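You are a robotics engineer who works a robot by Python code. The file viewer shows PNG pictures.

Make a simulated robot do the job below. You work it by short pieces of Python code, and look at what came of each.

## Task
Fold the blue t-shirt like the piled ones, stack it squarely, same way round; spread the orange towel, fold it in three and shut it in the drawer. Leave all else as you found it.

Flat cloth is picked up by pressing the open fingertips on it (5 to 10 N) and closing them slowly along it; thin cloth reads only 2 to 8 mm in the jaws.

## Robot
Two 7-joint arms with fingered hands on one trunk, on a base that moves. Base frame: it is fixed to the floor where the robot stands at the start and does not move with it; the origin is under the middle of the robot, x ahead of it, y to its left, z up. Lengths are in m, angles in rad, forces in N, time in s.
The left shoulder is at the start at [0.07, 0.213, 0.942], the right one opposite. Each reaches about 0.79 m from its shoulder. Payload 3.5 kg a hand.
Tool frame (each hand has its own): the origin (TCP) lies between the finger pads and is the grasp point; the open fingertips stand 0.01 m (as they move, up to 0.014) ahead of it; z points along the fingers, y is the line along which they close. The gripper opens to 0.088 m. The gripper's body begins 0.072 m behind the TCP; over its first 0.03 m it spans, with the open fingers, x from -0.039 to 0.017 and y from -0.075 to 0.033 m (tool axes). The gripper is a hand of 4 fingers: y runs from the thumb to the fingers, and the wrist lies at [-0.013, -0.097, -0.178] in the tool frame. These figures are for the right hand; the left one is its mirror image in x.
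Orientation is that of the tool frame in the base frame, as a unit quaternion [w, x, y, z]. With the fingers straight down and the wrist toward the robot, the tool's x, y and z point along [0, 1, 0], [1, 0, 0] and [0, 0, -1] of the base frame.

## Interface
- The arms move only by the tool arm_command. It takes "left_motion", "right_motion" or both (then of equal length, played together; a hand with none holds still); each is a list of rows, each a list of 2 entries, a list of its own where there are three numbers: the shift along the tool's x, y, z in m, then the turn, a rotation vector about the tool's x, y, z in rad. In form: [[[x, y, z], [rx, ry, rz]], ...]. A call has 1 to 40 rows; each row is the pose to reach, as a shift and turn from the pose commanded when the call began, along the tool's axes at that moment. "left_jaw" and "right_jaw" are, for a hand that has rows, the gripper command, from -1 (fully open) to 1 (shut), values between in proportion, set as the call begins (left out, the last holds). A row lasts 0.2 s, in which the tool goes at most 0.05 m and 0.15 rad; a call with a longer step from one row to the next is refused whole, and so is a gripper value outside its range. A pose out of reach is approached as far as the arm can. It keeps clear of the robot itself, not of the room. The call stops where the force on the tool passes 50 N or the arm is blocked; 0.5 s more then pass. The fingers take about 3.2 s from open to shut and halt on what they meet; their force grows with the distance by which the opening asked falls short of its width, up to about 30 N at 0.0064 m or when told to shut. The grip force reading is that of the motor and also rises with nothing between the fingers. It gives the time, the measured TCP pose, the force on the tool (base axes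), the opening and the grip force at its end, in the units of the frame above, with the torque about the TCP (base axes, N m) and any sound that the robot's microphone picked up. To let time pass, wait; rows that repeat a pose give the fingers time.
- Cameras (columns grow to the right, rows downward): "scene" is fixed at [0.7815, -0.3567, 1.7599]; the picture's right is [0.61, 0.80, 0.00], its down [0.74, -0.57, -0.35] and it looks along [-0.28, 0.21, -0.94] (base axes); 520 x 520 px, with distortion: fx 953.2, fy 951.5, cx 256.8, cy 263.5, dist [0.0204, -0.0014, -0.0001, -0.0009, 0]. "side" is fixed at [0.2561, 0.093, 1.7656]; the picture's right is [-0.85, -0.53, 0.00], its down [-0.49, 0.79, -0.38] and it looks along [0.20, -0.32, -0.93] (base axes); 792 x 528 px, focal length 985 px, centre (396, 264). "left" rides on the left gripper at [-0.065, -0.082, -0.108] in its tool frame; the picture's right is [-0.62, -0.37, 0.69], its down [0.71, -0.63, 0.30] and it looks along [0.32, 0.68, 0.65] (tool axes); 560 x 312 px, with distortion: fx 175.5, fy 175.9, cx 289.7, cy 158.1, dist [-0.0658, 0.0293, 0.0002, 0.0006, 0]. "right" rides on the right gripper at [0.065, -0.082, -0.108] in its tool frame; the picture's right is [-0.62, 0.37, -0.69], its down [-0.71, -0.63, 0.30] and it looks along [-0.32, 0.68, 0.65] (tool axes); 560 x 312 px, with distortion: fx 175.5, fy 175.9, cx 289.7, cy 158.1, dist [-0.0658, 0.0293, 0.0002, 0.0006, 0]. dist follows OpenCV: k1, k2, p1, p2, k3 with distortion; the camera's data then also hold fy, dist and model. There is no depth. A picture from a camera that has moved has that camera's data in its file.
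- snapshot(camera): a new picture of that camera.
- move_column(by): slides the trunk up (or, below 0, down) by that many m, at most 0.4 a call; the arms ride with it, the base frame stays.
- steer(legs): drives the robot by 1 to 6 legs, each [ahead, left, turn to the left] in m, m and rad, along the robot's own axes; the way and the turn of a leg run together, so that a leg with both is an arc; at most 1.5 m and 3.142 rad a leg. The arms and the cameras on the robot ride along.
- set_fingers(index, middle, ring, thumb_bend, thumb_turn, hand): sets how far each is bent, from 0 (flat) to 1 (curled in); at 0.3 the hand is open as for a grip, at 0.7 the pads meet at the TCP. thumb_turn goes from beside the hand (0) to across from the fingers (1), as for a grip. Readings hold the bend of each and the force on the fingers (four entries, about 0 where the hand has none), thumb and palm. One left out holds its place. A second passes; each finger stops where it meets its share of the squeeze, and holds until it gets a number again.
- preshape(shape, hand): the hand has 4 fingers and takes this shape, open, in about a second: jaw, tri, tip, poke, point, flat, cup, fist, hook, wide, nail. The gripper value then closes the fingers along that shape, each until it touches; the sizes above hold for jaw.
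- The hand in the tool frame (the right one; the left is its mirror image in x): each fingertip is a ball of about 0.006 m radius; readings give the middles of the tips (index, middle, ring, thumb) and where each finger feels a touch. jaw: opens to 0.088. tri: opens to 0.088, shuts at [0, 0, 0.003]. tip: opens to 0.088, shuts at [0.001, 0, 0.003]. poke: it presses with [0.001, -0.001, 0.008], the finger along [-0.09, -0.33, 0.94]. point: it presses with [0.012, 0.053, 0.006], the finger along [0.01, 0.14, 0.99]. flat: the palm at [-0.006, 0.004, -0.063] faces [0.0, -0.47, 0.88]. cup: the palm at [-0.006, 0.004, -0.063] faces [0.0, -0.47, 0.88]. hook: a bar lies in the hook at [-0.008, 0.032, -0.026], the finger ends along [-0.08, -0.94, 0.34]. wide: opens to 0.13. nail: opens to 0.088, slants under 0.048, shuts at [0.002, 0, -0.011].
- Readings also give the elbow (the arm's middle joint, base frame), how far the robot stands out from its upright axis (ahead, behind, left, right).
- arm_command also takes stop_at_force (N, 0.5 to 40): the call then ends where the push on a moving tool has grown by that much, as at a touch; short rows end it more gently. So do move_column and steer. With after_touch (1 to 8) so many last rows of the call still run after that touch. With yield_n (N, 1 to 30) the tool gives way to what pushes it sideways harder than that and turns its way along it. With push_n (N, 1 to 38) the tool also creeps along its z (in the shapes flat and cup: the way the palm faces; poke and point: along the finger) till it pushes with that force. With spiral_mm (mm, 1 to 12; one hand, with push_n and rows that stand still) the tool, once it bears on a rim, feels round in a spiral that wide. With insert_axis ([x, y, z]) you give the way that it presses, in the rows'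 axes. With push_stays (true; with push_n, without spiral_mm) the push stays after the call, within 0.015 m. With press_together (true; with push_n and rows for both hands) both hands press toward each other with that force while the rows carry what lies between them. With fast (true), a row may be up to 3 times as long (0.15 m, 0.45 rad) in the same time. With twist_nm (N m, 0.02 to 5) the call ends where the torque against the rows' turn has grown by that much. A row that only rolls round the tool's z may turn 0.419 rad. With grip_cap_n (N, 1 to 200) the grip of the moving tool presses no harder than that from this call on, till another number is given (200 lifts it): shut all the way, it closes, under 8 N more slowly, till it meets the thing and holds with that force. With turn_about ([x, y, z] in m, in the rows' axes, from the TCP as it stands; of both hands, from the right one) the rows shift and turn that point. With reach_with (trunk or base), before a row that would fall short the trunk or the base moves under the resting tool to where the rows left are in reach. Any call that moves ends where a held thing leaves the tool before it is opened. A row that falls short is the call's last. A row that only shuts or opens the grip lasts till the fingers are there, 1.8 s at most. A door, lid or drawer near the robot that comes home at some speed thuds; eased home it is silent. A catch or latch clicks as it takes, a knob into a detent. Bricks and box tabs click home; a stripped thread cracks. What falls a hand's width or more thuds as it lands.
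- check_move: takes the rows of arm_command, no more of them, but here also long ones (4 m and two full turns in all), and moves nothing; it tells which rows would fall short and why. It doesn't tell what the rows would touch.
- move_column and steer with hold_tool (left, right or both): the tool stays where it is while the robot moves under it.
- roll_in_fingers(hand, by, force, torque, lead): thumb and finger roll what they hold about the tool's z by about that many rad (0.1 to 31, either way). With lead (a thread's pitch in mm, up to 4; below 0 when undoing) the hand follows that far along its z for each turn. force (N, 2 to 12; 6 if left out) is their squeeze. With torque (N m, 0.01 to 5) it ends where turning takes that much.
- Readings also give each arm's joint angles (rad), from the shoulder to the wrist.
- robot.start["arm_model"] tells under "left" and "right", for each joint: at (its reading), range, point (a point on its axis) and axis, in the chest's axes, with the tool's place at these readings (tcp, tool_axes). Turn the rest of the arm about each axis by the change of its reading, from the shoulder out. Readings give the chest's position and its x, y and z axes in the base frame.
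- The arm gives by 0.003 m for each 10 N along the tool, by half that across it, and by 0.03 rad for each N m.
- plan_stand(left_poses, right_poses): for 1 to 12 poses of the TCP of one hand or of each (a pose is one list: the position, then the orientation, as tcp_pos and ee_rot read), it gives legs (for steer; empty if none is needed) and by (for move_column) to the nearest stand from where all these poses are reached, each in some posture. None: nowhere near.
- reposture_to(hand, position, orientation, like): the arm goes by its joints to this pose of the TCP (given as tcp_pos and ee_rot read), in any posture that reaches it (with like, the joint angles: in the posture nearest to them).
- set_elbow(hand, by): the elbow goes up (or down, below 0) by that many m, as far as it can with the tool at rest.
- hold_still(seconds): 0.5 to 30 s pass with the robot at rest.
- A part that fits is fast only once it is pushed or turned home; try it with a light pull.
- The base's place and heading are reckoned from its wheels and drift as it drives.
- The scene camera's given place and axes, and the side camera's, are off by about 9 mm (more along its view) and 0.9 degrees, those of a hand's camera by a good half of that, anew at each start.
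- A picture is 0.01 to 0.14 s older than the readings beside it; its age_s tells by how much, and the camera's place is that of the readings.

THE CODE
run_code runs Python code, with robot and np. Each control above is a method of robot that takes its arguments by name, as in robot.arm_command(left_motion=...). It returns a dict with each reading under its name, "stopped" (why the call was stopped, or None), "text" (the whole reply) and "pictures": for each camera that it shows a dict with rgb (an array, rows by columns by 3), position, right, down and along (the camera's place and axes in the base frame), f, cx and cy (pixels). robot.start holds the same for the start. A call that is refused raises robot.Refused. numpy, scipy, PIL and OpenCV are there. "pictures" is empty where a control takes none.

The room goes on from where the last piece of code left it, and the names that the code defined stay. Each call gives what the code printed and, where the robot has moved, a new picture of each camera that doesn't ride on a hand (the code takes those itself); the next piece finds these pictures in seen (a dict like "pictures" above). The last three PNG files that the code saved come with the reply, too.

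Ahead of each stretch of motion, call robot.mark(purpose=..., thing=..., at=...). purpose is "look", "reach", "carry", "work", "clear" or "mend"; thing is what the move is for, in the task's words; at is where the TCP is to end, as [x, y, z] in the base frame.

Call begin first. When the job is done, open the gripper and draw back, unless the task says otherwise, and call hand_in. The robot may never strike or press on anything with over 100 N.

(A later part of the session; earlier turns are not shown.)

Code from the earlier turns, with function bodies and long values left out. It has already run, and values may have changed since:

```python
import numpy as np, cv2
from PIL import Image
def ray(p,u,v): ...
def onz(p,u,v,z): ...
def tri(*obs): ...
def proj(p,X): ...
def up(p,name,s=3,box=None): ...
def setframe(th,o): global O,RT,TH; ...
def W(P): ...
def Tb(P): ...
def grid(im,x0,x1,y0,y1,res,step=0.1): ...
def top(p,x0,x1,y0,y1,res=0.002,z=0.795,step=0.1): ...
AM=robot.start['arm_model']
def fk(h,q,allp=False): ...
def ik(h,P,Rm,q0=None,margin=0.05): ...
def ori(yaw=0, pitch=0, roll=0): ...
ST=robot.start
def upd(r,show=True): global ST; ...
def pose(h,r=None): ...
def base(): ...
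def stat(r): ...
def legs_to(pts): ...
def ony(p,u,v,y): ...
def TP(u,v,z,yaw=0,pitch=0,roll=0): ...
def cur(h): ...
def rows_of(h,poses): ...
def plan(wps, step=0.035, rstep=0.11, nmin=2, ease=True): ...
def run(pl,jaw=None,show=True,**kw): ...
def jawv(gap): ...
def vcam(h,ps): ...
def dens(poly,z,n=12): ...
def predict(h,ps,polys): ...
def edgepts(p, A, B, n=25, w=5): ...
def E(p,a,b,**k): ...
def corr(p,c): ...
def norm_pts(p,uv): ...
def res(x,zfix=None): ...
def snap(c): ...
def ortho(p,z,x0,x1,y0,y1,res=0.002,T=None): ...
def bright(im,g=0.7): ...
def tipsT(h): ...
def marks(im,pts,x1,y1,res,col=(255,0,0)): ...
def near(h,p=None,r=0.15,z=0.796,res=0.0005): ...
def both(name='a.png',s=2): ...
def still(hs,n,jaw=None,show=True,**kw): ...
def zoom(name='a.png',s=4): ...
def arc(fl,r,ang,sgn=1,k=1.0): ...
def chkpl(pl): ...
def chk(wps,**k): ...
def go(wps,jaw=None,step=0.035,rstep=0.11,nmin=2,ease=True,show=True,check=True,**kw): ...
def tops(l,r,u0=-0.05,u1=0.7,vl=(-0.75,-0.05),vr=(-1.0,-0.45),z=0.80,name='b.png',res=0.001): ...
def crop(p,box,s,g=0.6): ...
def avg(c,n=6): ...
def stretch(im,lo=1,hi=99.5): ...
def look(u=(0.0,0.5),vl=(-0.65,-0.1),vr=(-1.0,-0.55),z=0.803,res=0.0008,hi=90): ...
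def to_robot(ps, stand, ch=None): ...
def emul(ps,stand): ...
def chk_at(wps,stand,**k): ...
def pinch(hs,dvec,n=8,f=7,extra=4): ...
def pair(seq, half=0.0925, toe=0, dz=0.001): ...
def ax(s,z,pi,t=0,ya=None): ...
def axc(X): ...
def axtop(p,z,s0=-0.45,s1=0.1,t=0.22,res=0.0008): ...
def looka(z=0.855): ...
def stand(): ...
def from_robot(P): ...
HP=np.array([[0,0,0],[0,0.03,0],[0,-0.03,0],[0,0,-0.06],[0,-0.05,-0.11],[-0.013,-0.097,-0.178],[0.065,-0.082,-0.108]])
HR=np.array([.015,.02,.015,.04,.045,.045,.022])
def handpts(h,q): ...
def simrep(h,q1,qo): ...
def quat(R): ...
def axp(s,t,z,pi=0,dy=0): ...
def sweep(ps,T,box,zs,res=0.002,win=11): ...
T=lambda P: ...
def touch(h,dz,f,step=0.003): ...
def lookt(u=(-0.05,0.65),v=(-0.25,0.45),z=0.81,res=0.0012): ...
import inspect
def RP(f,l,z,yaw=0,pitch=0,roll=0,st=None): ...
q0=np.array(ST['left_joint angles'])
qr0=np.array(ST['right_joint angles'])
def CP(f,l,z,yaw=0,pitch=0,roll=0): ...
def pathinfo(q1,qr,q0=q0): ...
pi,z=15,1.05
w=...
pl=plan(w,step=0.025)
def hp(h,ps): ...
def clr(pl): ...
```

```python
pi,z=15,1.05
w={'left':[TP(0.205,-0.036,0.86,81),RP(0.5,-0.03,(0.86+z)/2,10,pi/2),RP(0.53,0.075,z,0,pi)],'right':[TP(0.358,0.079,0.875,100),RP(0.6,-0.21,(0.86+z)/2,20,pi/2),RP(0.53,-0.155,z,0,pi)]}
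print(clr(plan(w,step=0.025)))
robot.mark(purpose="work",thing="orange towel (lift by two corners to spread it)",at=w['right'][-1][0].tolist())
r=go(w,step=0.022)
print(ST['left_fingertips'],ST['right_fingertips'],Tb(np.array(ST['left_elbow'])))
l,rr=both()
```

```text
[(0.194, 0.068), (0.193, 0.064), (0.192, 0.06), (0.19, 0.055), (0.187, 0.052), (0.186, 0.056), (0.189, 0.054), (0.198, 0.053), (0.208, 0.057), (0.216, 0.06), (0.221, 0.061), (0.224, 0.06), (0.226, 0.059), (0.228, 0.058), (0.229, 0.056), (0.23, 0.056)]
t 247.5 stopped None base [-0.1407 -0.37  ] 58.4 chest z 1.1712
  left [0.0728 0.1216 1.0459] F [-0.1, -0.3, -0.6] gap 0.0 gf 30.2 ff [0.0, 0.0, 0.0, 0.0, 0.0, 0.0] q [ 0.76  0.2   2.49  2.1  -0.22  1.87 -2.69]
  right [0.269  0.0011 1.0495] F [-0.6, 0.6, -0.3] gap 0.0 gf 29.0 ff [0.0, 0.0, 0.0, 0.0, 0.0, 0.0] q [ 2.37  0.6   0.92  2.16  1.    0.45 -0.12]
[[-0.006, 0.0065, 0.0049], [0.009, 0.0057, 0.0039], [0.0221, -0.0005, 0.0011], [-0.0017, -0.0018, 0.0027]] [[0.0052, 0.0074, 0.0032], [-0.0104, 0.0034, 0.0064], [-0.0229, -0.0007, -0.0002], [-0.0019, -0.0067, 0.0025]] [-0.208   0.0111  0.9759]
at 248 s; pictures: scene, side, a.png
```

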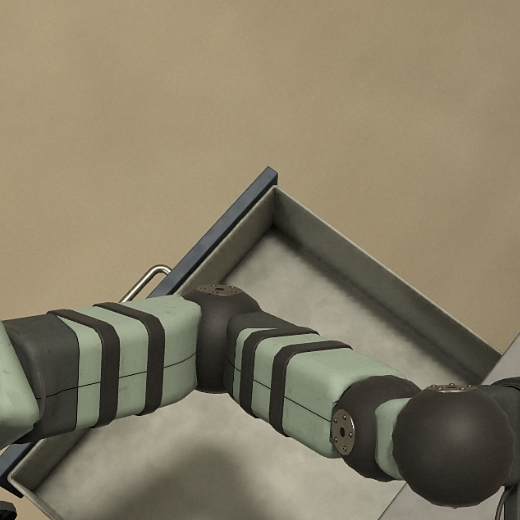

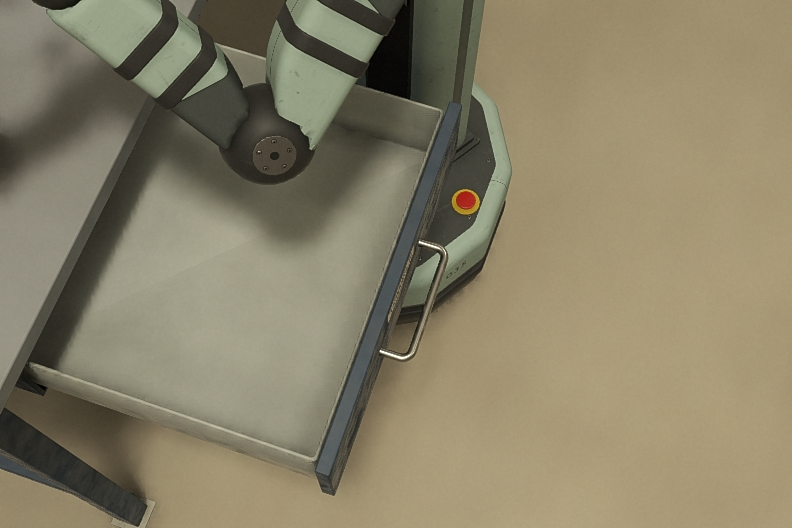

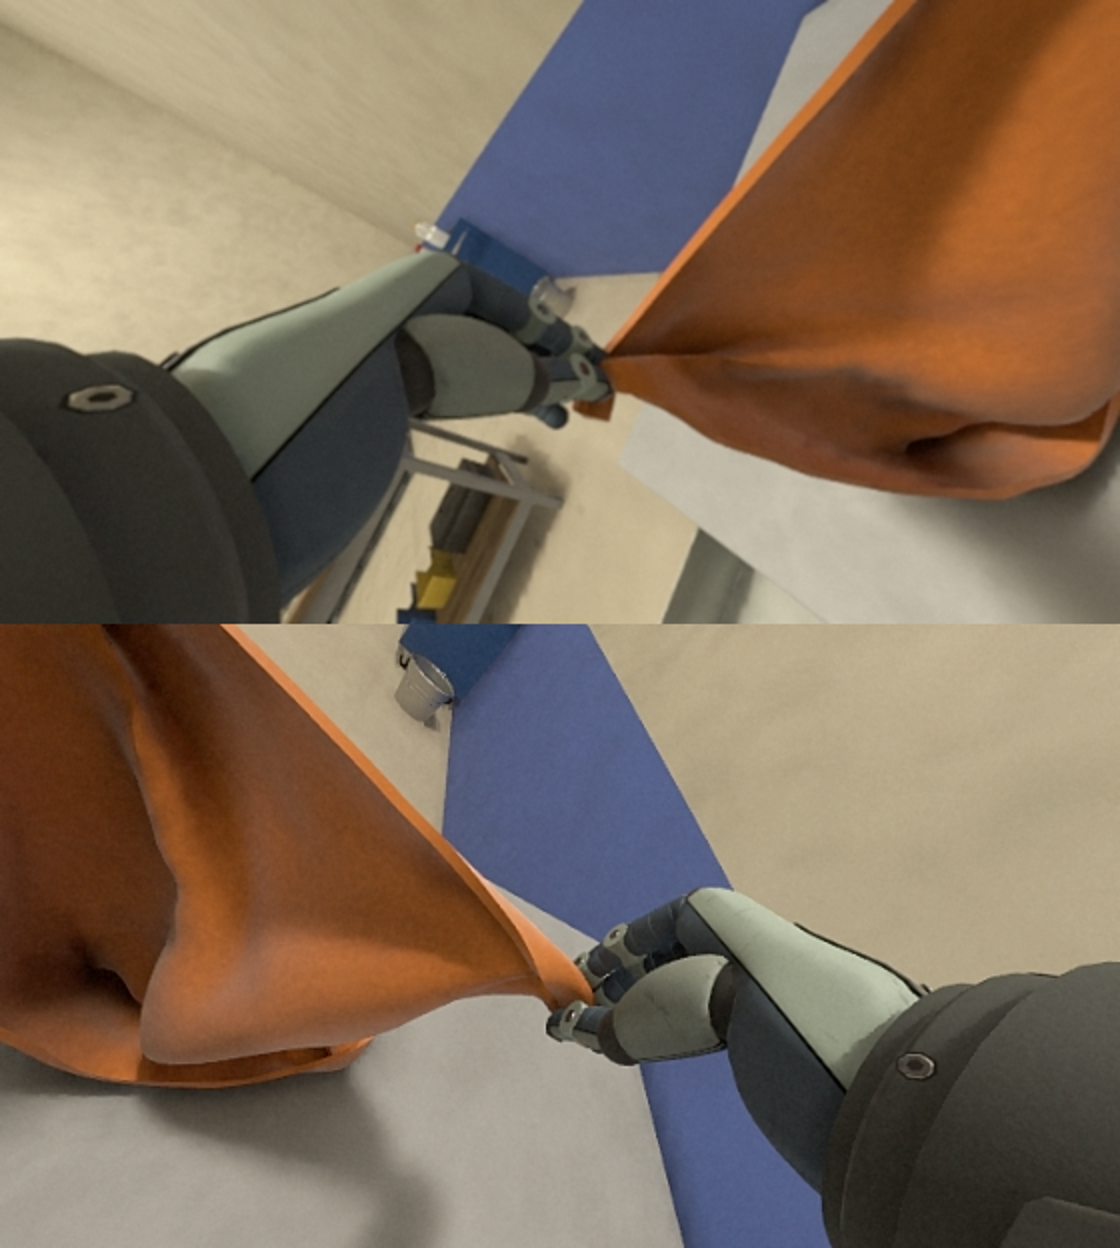

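```python
tgt=(-0.62,-0.58,0)
robot.mark(purpose="carry",thing="orange towel (to hang it free in front of the clear table area)",at=RP(0.53,-0.155,1.15,0,15,st=tgt)[0].tolist())
r=upd(robot.move_column(by=0.1))
L=legs_to([(-0.36,-0.50,30),tgt]);print(L)
r=upd(robot.steer(legs=L))
print(ST['left_fingertips'],ST['right_fingertips'])
l,rr=both()
```

```text
t 249.3 stopped None base [-0.1407 -0.37  ] 58.4 chest z 1.2724
  left [0.0725 0.122  1.145 ] F [0.2, -0.5, -0.5] gap 0.0 gf 29.6 ff [0.0, 0.0, 0.1, 0.0, 0.0, 0.0] q [ 0.75  0.19  2.5   2.1  -0.22  1.87 -2.69]
  right [0.2694 0.0014 1.1494] F [-0.9, 0.7, -0.2] gap 0.0 gf 30.0 ff [0.0, 0.0, 0.1, 0.0, 0.1, 0.1] q [ 2.36  0.6   0.92  2.16  1.    0.46 -0.12]
[[-0.2504356188710605, 0.06036460744644123, -0.49627243388645537], [-0.2749765913547138, -0.010096048504769379, -0.5235987755982988]]
t 253.4 stopped None base [-0.6319 -0.5941] 0.8 chest z 1.2723
  left [-0.1044 -0.5152  1.1456] F [-0.4, 0.0, -0.4] gap 0.0 gf 29.9 ff [0.0, 0.0, 0.1, 0.0, 0.1, 0.1] q [ 0.75  0.19  2.5   2.1  -0.22  1.87 -2.69]
  right [-0.1015 -0.7453  1.1501] F [0.3, 0.8, -0.9] gap 0.0 gf 29.7 ff [0.0, 0.0, 0.1, 0.0, 0.0, 0.0] q [ 2.36  0.6   0.92  2.16  1.    0.46 -0.12]
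[[-0.0058, 0.0058, 0.0054], [0.009, 0.0057, 0.0039], [0.0221, -0.0005, 0.0011], [0.0004, -0.0012, 0.0034]] [[0.0049, 0.0059, 0.0034], [-0.0104, 0.0034, 0.0064], [-0.0228, 0.0009, 0.0007], [-0.0037, -0.0068, 0.0028]]
at 253 s; pictures: scene, side, a.png
```

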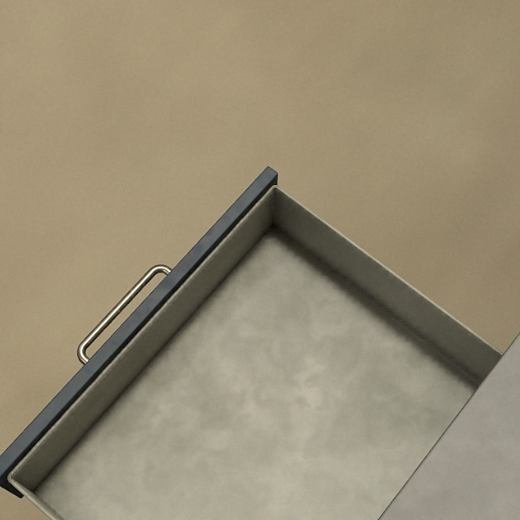

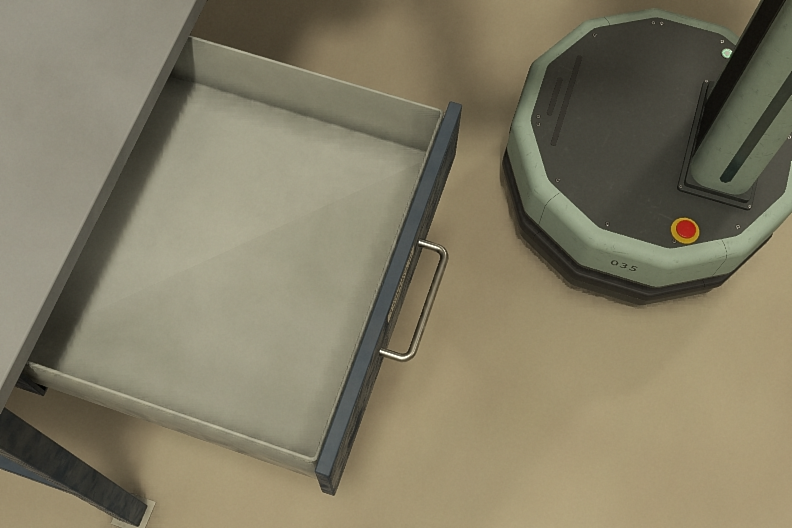

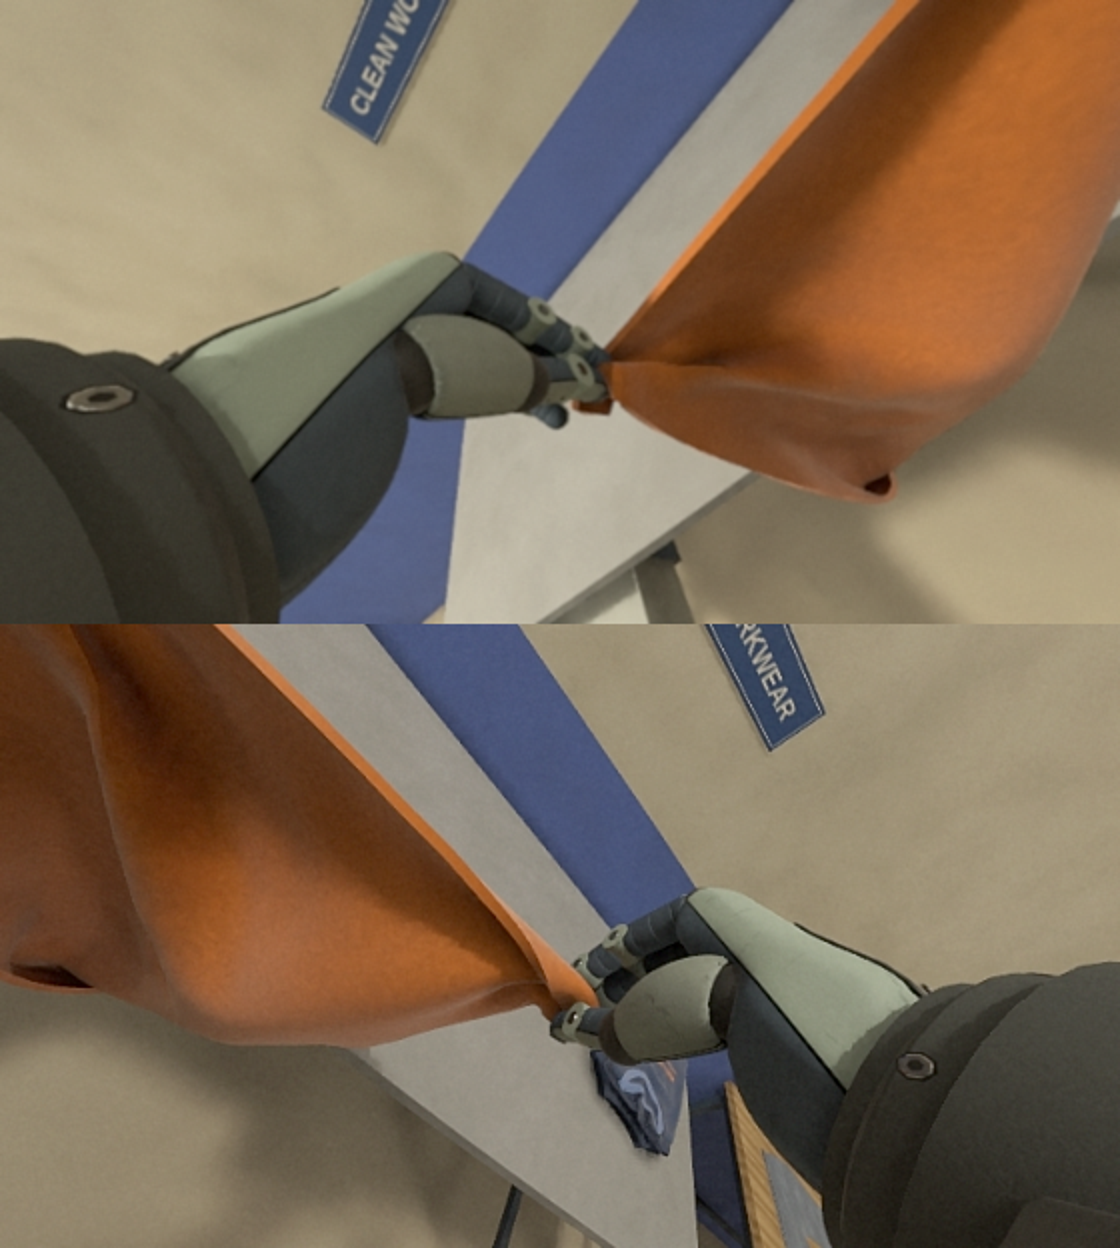

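```python
l,rr=avg('left',6),avg('right',6)
X,e=tri((l,440,243),(rr,25,175));print(Tb(X),e)
def virt(p,C,fw,up,f,Wd,Hd):
    fw=fw/np.linalg.norm(fw);rt=np.cross(fw,up);rt/=np.linalg.norm(rt);dn=np.cross(fw,rt)
    yy,xx=np.mgrid[0:Hd,0:Wd];D=fw+rt*((xx[...,None]-Wd/2)/f)+dn*((yy[...,None]-Hd/2)/f)
    uv=proj(p,np.array(p['position'])+D.reshape(-1,3)).reshape(Hd,Wd,2).astype(np.float32)
    return cv2.remap(p['rgb'],uv[...,0],uv[...,1],cv2.INTER_CUBIC)
fw=RT@np.array([0.35,0,-1]);up=RT@np.array([1,0,0.])
Image.fromarray(bright(np.hstack([virt(l,None,fw,up,450,760,800),virt(rr,None,fw,up,450,760,800)]),0.7)).save('a.png')
print(Tb(np.array(l['position'])),Tb(np.array(rr['position'])))
```

```text
[-0.0824 -0.5342  0.7956] [0.0046, 0.0046]
[-0.2081 -0.5804  1.2268] [-0.2123 -0.6791  1.2354]
at 255 s; pictures: a.png
```

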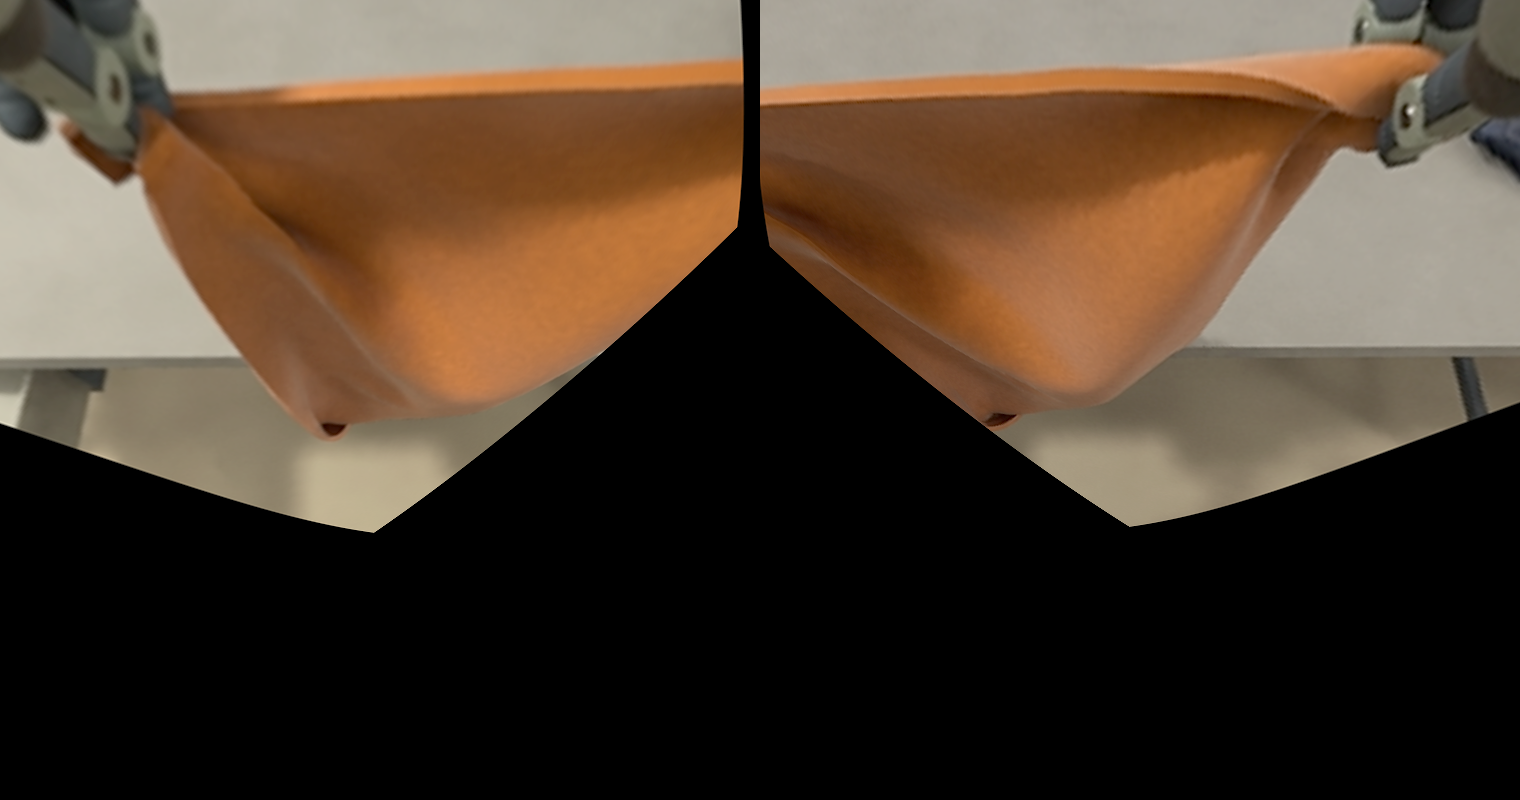

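```python
l,rr=avg('left',10),avg('right',10)
a=crop(l,(370,120,560,290),4.5,0.7);b=crop(rr,(0,100,190,270),4.5,0.7)
Image.fromarray(np.hstack([a,b])).save('a.png')
s=avg('side',6);Image.fromarray(stretch(s['rgb'][:260,200:620],1,99)).resize((1260,780),Image.BICUBIC).save('b.png')
for c in('side','scene'):
    p=snap(c);print(c,[np.round(proj(p,W([-0.1,v,z]))[0]) for v in(-0.5,-0.4,-0.3,-0.2) for z in(0.65,0.8,1.0)])
```

```text
side [array([365., -72.]), array([ 362., -153.]), array([ 356., -295.]), array([342., -17.]), array([336., -95.]), array([ 325., -230.]), array([317.,  40.]), array([308., -33.]), array([ 291., -162.]), array([291., 101.]), array([278.,  33.]), array([255., -88.])]
scene [array([-13., 873.]), array([-60., 917.]), array([-156., 1006.]), array([ 57., 784.]), array([ 24., 811.]), array([-43., 865.]), array([123., 701.]), array([102., 713.]), array([ 59., 738.]), array([185., 622.]), array([174., 622.]), array([153., 622.])]
at 255 s; pictures: a.png, b.png
```

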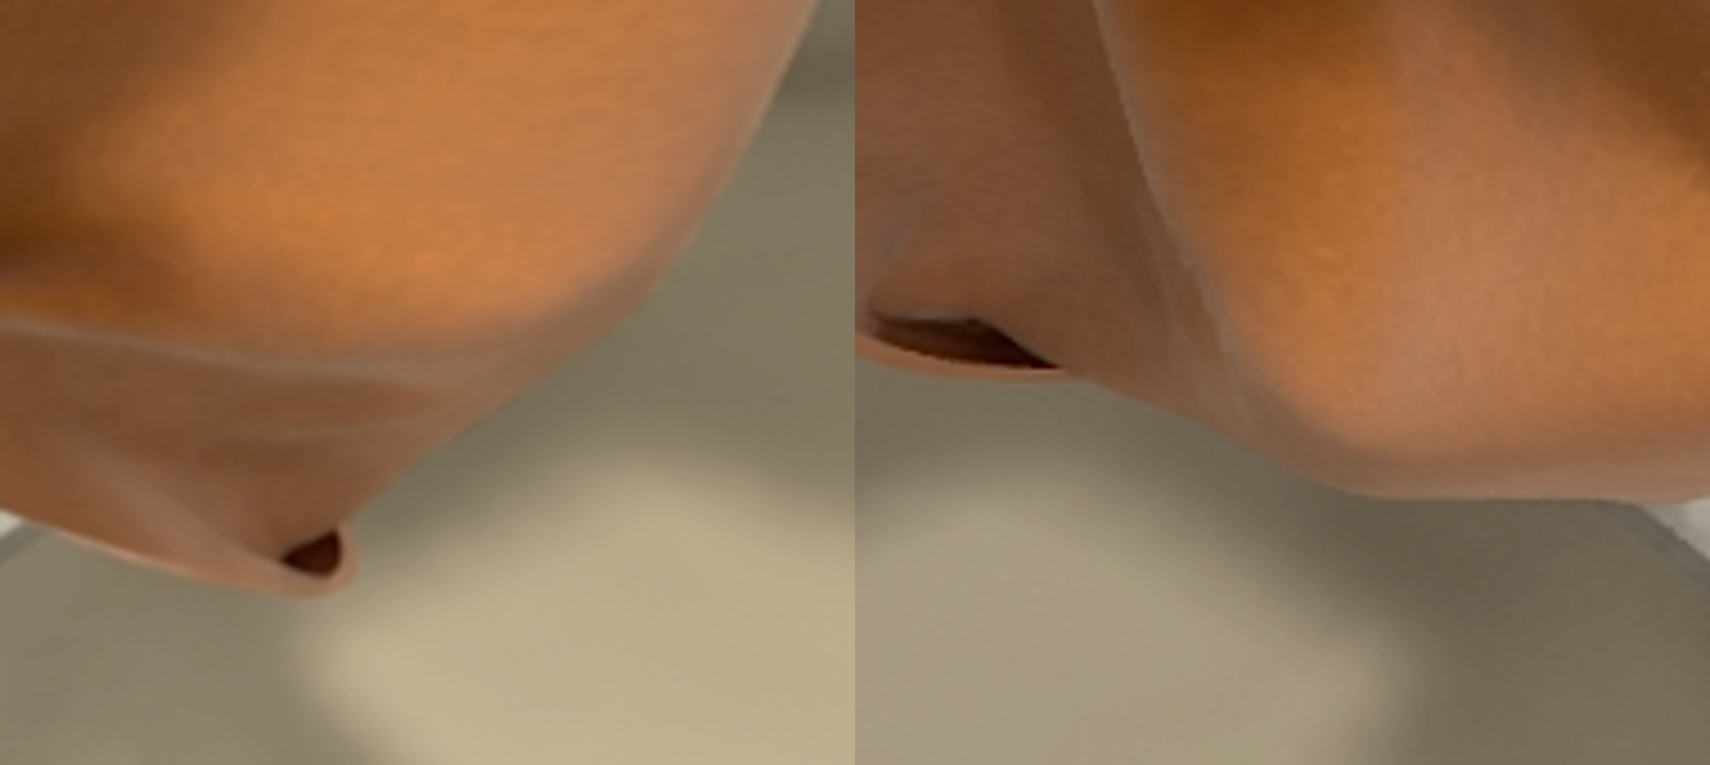

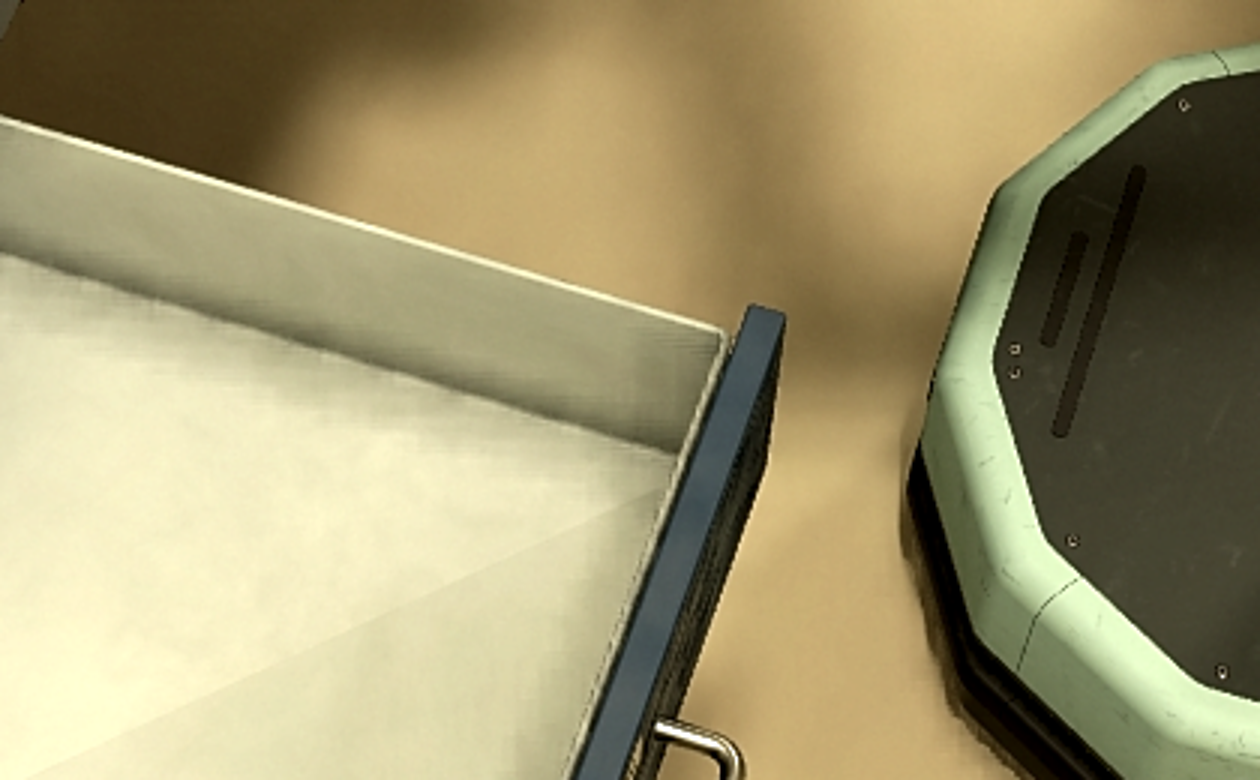

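```python
for f,z,pi in[(0.42,1.15,15),(0.40,1.12,10),(0.42,1.15,25),(0.42,1.1,10),(0.45,1.2,30)]:
    w={'left':[RP(f,0.085,z,0,pi)],'right':[RP(f,-0.165,z,0,pi)]}
    print(f,z,pi,end=' ');chk(w)
s=avg('side',4);Image.fromarray(s['rgb']).save('b.png')
```

```text
0.42 1.15 15 4 rows: left hand would fall short: row 3, 4 (row 3: joint 3, 6 at its end (1 is at the shoulder); short by 0.022 m and 0.0 rad; another posture of the arm reaches the last pose; with reach_with the robot looks for a place from which the rows are in reach)
0.4 1.12 10 5 rows: left hand would fall short: row 3, 4, 5 (row 3: joint 3, 6 at its end (1 is at the shoulder); short by 0.012 m and 0.017 rad; the last pose is in reach with the trunk moved by -0.05 m; with reach_with the robot looks for a place from which the rows are in reach)
0.42 1.15 25 4 rows: left hand would fall short: row 4 (row 4: joint 4, 6 at its end (1 is at the shoulder); short by 0.017 m and 0.035 rad; the last pose is in reach with the trunk moved by -0.1 m; with reach_with the robot looks for a place from which the rows are in reach)
0.42 1.1 10 4 rows: left hand would fall short: row 4 (row 4: joint 3, 6 at its end (1 is at the shoulder); short by 0.017 m and 0.017 rad; another posture of the arm reaches the last pose; with reach_with the robot looks for a place from which the rows are in reach)
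0.45 1.2 30 4 rows: right hand would fall short: row 4 (row 4: joint 4, 5 at its end (1 is at the shoulder); short by 0.021 m and 0.052 rad; the last pose is in reach with the trunk moved by -0.1 m; with reach_with the robot looks for a place from which the rows are in reach)
at 255 s; pictures: scene, side, b.png
```

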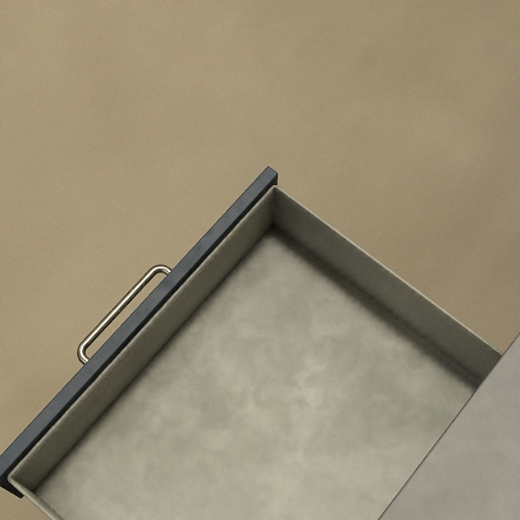

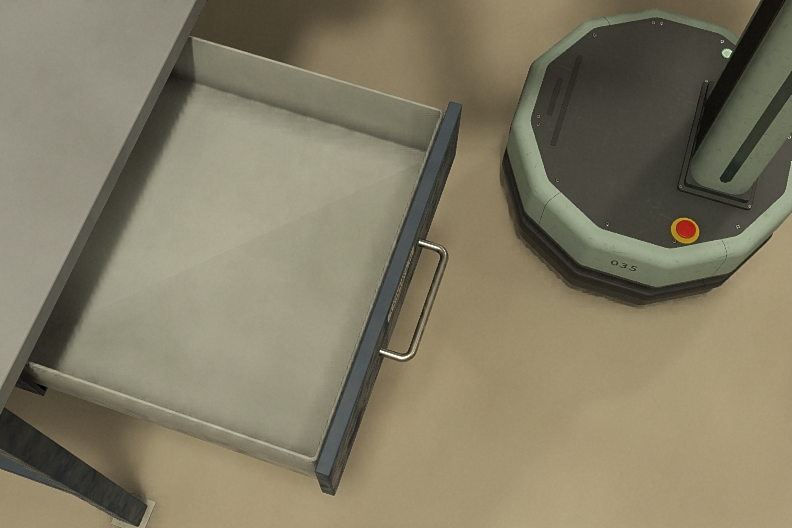

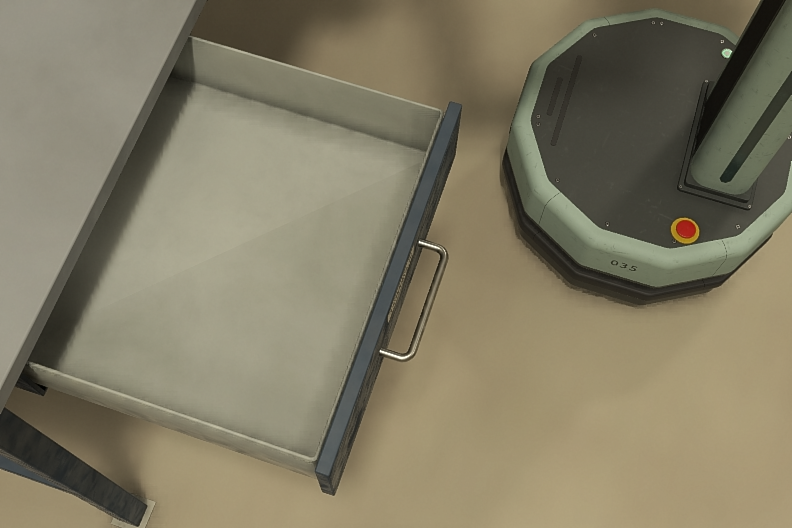

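```python
tgt=(-0.81,-0.585,0)
robot.mark(purpose="carry",thing="orange towel (to hang it free in front of the table)",at=RP(0.53,-0.155,1.15,0,15,st=tgt)[0].tolist())
r=upd(robot.steer(legs=legs_to([tgt])))
print(ST['left_fingertips'],ST['right_fingertips'])
def hangview(name='a.png',k=0.3):
    l,rr=avg('left',4),avg('right',4);a=np.radians(stand()[2])
    fw=RT@np.array([k*np.cos(a),k*np.sin(a),-1]);up=RT@np.array([np.cos(a),np.sin(a),0.])
    Image.fromarray(bright(np.hstack([virt(l,None,fw,up,450,760,800)[:620],virt(rr,None,fw,up,450,760,800)[:620]]),0.7)).save(name);return l,rr
l,rr=hangview()
```

```text
t 256.6 stopped None base [-0.8042 -0.589 ] 0.3 chest z 1.2726
  left [-0.2786 -0.5122  1.1466] F [-0.2, 0.0, -0.4] gap 0.0 gf 30.2 ff [0.1, 0.0, 0.0, 0.1, 0.0, 0.0] q [ 0.75  0.2   2.5   2.1  -0.22  1.87 -2.69]
  right [-0.2782 -0.7426  1.1515] F [0.5, 0.8, -0.7] gap 0.0 gf 29.9 ff [0.0, 0.0, 0.1, 0.0, 0.1, 0.0] q [ 2.36  0.6   0.92  2.16  1.    0.46 -0.12]
[[-0.0058, 0.0058, 0.0054], [0.009, 0.0057, 0.0039], [0.0221, -0.0005, 0.0011], [0.0004, -0.0012, 0.0034]] [[0.0049, 0.0059, 0.0034], [-0.0104, 0.0034, 0.0064], [-0.0228, 0.0009, 0.0007], [-0.0037, -0.0068, 0.0028]]
at 257 s; pictures: scene, side, a.png
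```

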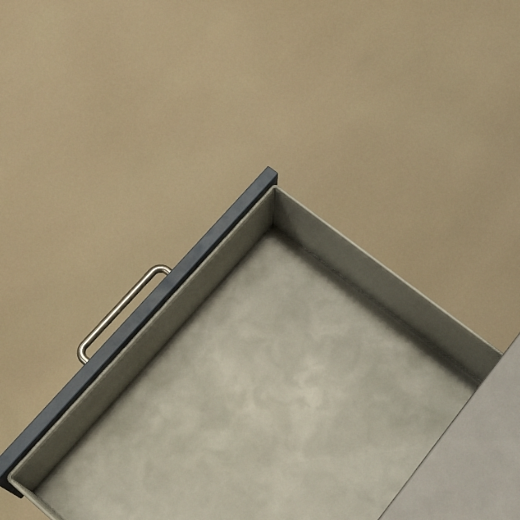

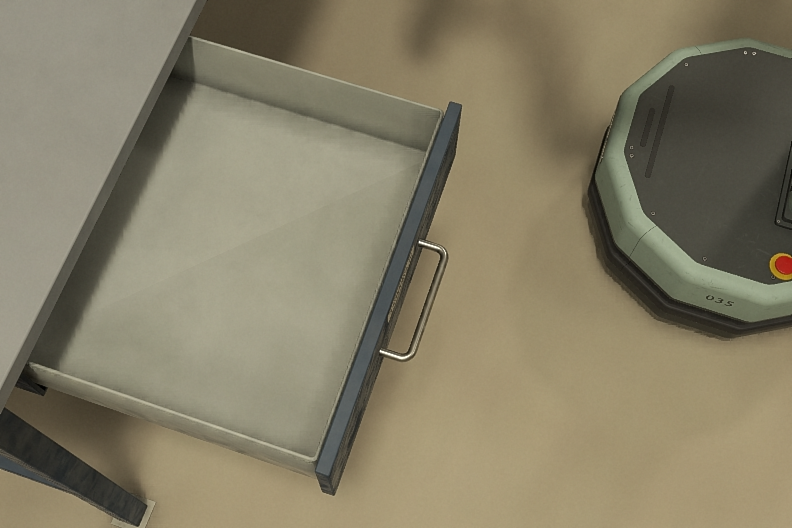

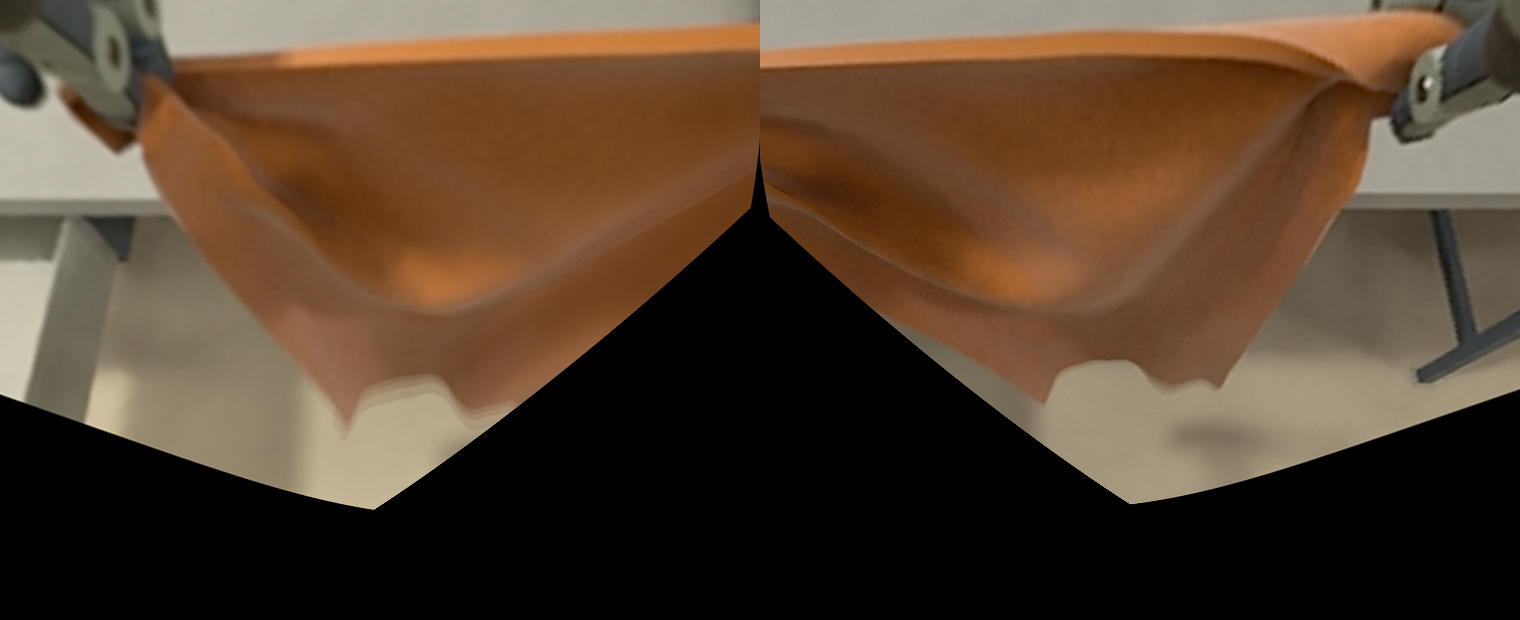

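```python
l,rr=hangview()
a=crop(l,(370,120,560,290),4.5,0.7);b=crop(rr,(0,100,190,270),4.5,0.7)
Image.fromarray(np.hstack([a,b])).save('b.png')
```

```text
at 259 s; pictures: a.png, b.png
```

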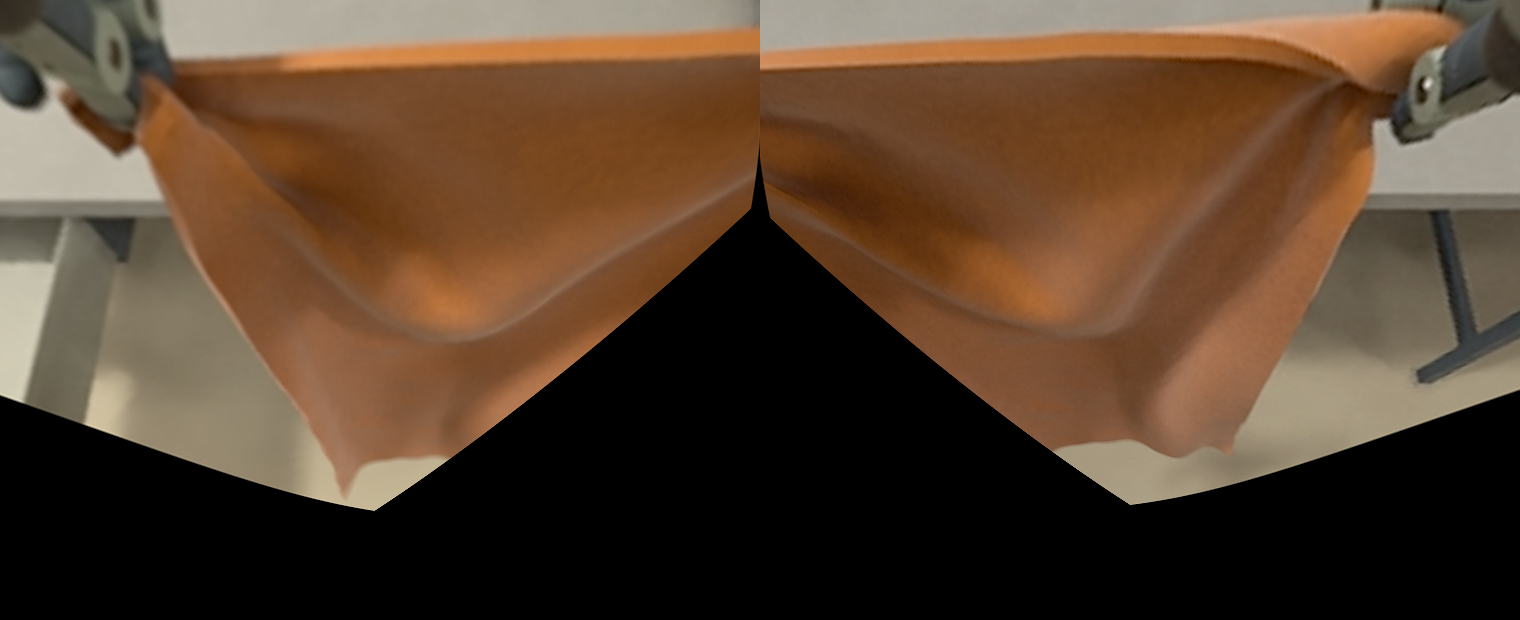

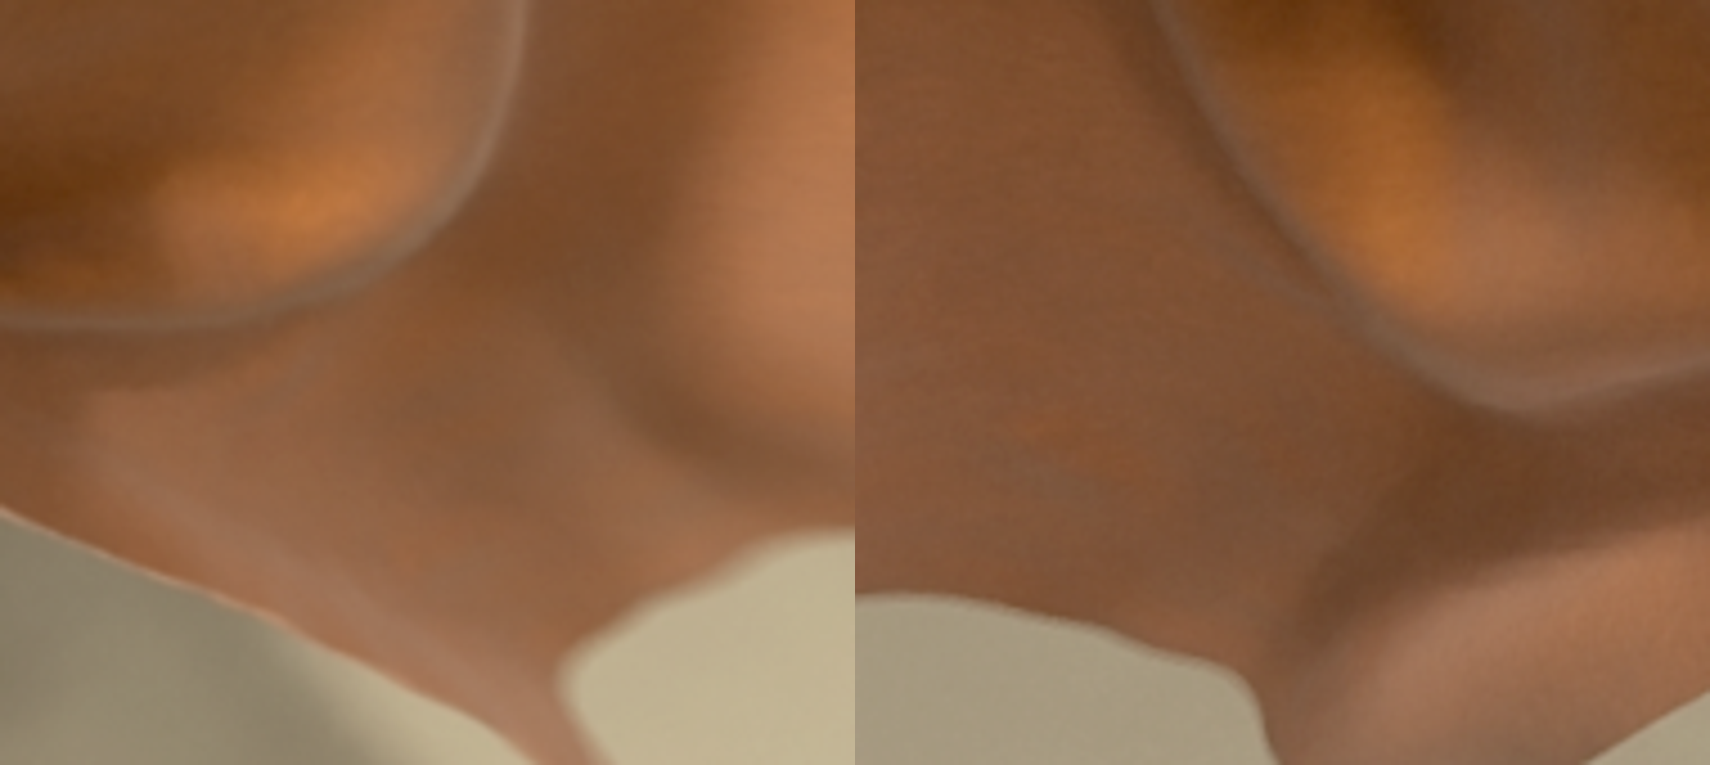

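```python
l,rr=snap('left'),snap('right')
fw=RT@np.array([0.15,0,-1]);up=RT@np.array([1,0,0.])
A=virt(l,None,fw,up,1100,760,500);B=virt(rr,None,fw,up,1100,760,500)
Image.fromarray(bright(np.hstack([A,B]),0.7)).save('a.png')
print(Tb(np.array(l['position'])),Tb(np.array(rr['position'])))
```

```text
[-0.3803 -0.5766  1.2268] [-0.3858 -0.6754  1.2353]
at 262 s; pictures: a.png
```

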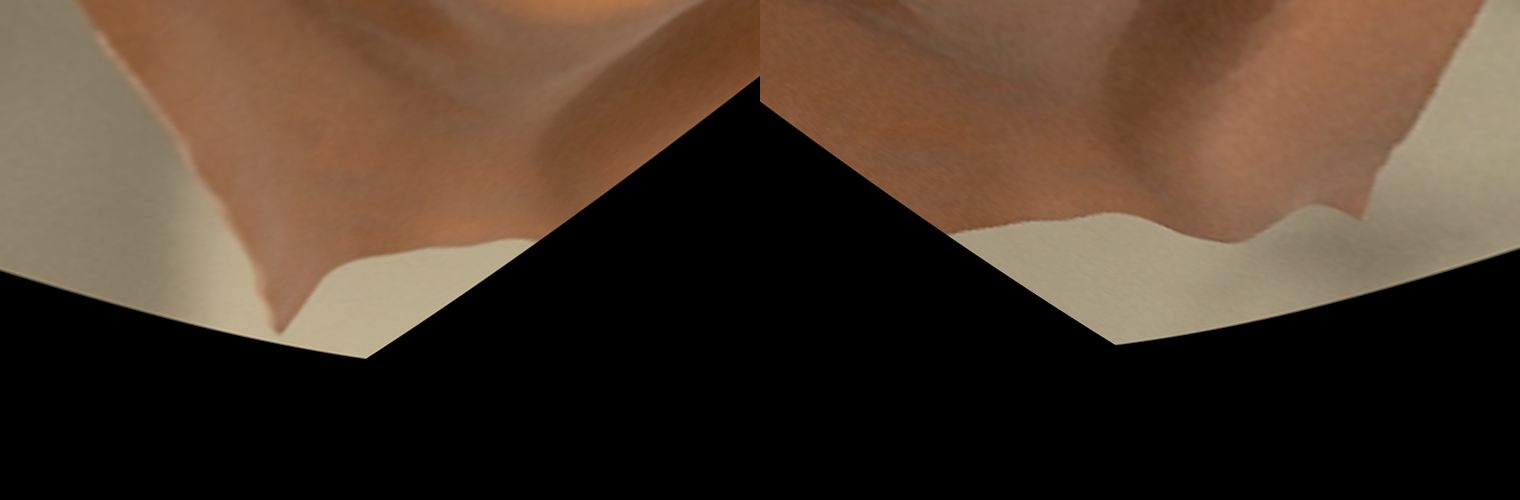

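```python
def RP2(f,z,half=0.12,c=0,pi=0,st=None): return RP(f,c+half,z,0,pi,st=st),RP(f,c-half,z,0,pi,st=st)
def W2(*ps): return {'left':[p[0] for p in ps],'right':[p[1] for p in ps]}
for f,pi in[(0.66,10),(0.68,10),(0.70,10),(0.70,20),(0.68,0)]:
    w=W2(RP2(0.62,0.87,0.12,-0.02,10),RP2(f,0.82,0.12,-0.02,pi));print(f,pi,end=' ');chk(w)
for ch in(1.27,1.2,1.15,1.1):
    o=[]
    for f in(0.28,0.3,0.32,0.34,0.66,0.68,0.7,0.72,0.74):
        q,e1,e2=ik('right',*CP(f,-0.13,0.81-ch),q0=[1.7,0.3,0.8,1.5,0.8,0.4,0]);o.append((f,round(e1+0.2*e2,3)))
    print(ch,o)
```

```text
0.66 10 12 rows: every row is in reach
0.68 10 13 rows: every row is in reach
0.7 10 13 rows: every row is in reach
0.7 20 13 rows: every row is in reach
0.68 0 13 rows: every row is in reach
1.27 [(0.28, np.float64(0.0)), (0.3, np.float64(0.0)), (0.32, np.float64(0.0)), (0.34, np.float64(0.0)), (0.66, np.float64(0.0)), (0.68, np.float64(0.001)), (0.7, np.float64(0.021)), (0.72, np.float64(0.042)), (0.74, np.float64(0.063))]
1.2 [(0.28, np.float64(0.016)), (0.3, np.float64(0.003)), (0.32, np.float64(0.0)), (0.34, np.float64(0.0)), (0.66, np.float64(0.0)), (0.68, np.float64(0.0)), (0.7, np.float64(0.0)), (0.72, np.float64(0.008)), (0.74, np.float64(0.03))]
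1.15 [(0.28, np.float64(0.046)), (0.3, np.float64(0.031)), (0.32, np.float64(0.015)), (0.34, np.float64(0.0)), (0.66, np.float64(0.0)), (0.68, np.float64(0.0)), (0.7, np.float64(0.0)), (0.72, np.float64(0.0)), (0.74, np.float64(0.012))]
1.1 [(0.28, np.float64(0.087)), (0.3, np.float64(0.071)), (0.32, np.float64(0.053)), (0.34, np.float64(0.034)), (0.66, np.float64(0.0)), (0.68, np.float64(0.0)), (0.7, np.float64(0.0)), (0.72, np.float64(0.0)), (0.74, np.float64(0.001))]
at 263 s; pictures: scene, side
```

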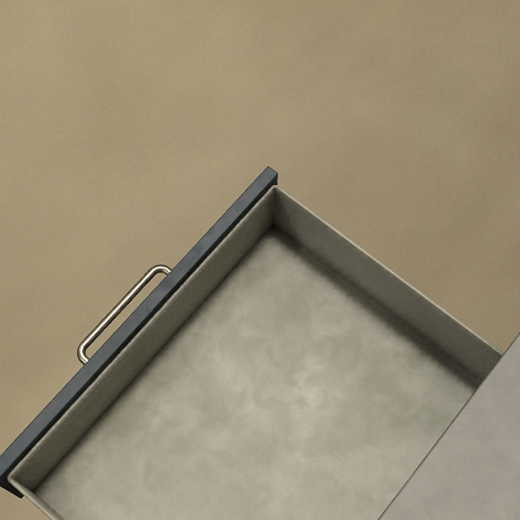

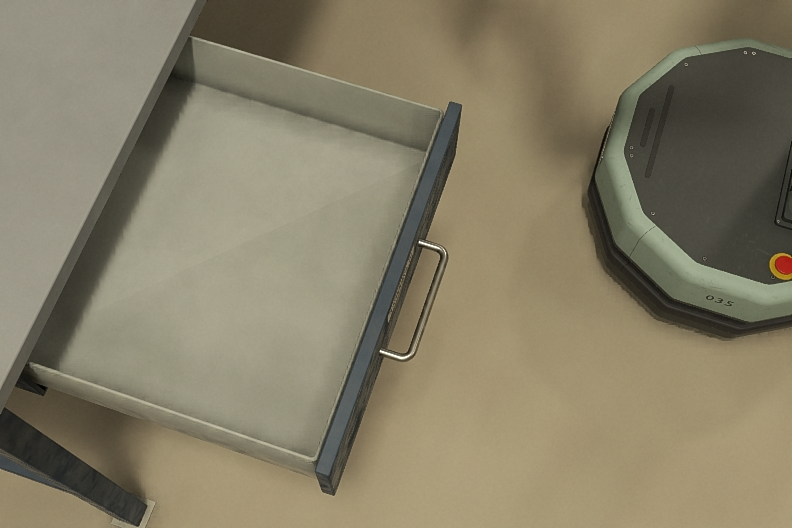

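```python
w=W2(RP2(0.61,1.02,0.117,-0.02,10),RP2(0.66,0.865,0.12,0.0,5))
robot.mark(purpose="work",thing="orange towel (spread it by drawing it over the table edge)",at=w['right'][-1][0].tolist())
r=go(w,step=0.028)
print(ST['left_fingertips'],ST['right_fingertips'],Tb(np.array(ST['left_elbow'])),Tb(np.array(ST['right_elbow'])))
l,rr=hangview()
```

```text
Traceback (most recent call last):
  File "code92", line 3, in <module>
    r=go(w,step=0.028)
  File "code19", line 13, in go
    if 'every row is in reach' not in t: raise RuntimeError(t)
                                         ^^^^^^^^^^^^^^^^^^^^^
RuntimeError: left hand would fall short: row 6, 7, 8, 9, 10, 11 (row 6: joint 3, 7 at its end (1 is at the shoulder); short by 0.01 m and 0.017 rad; another posture of the arm reaches the last pose; with reach_with the robot looks for a place from which the rows are in reach)
at 263 s; pictures: scene, side
```

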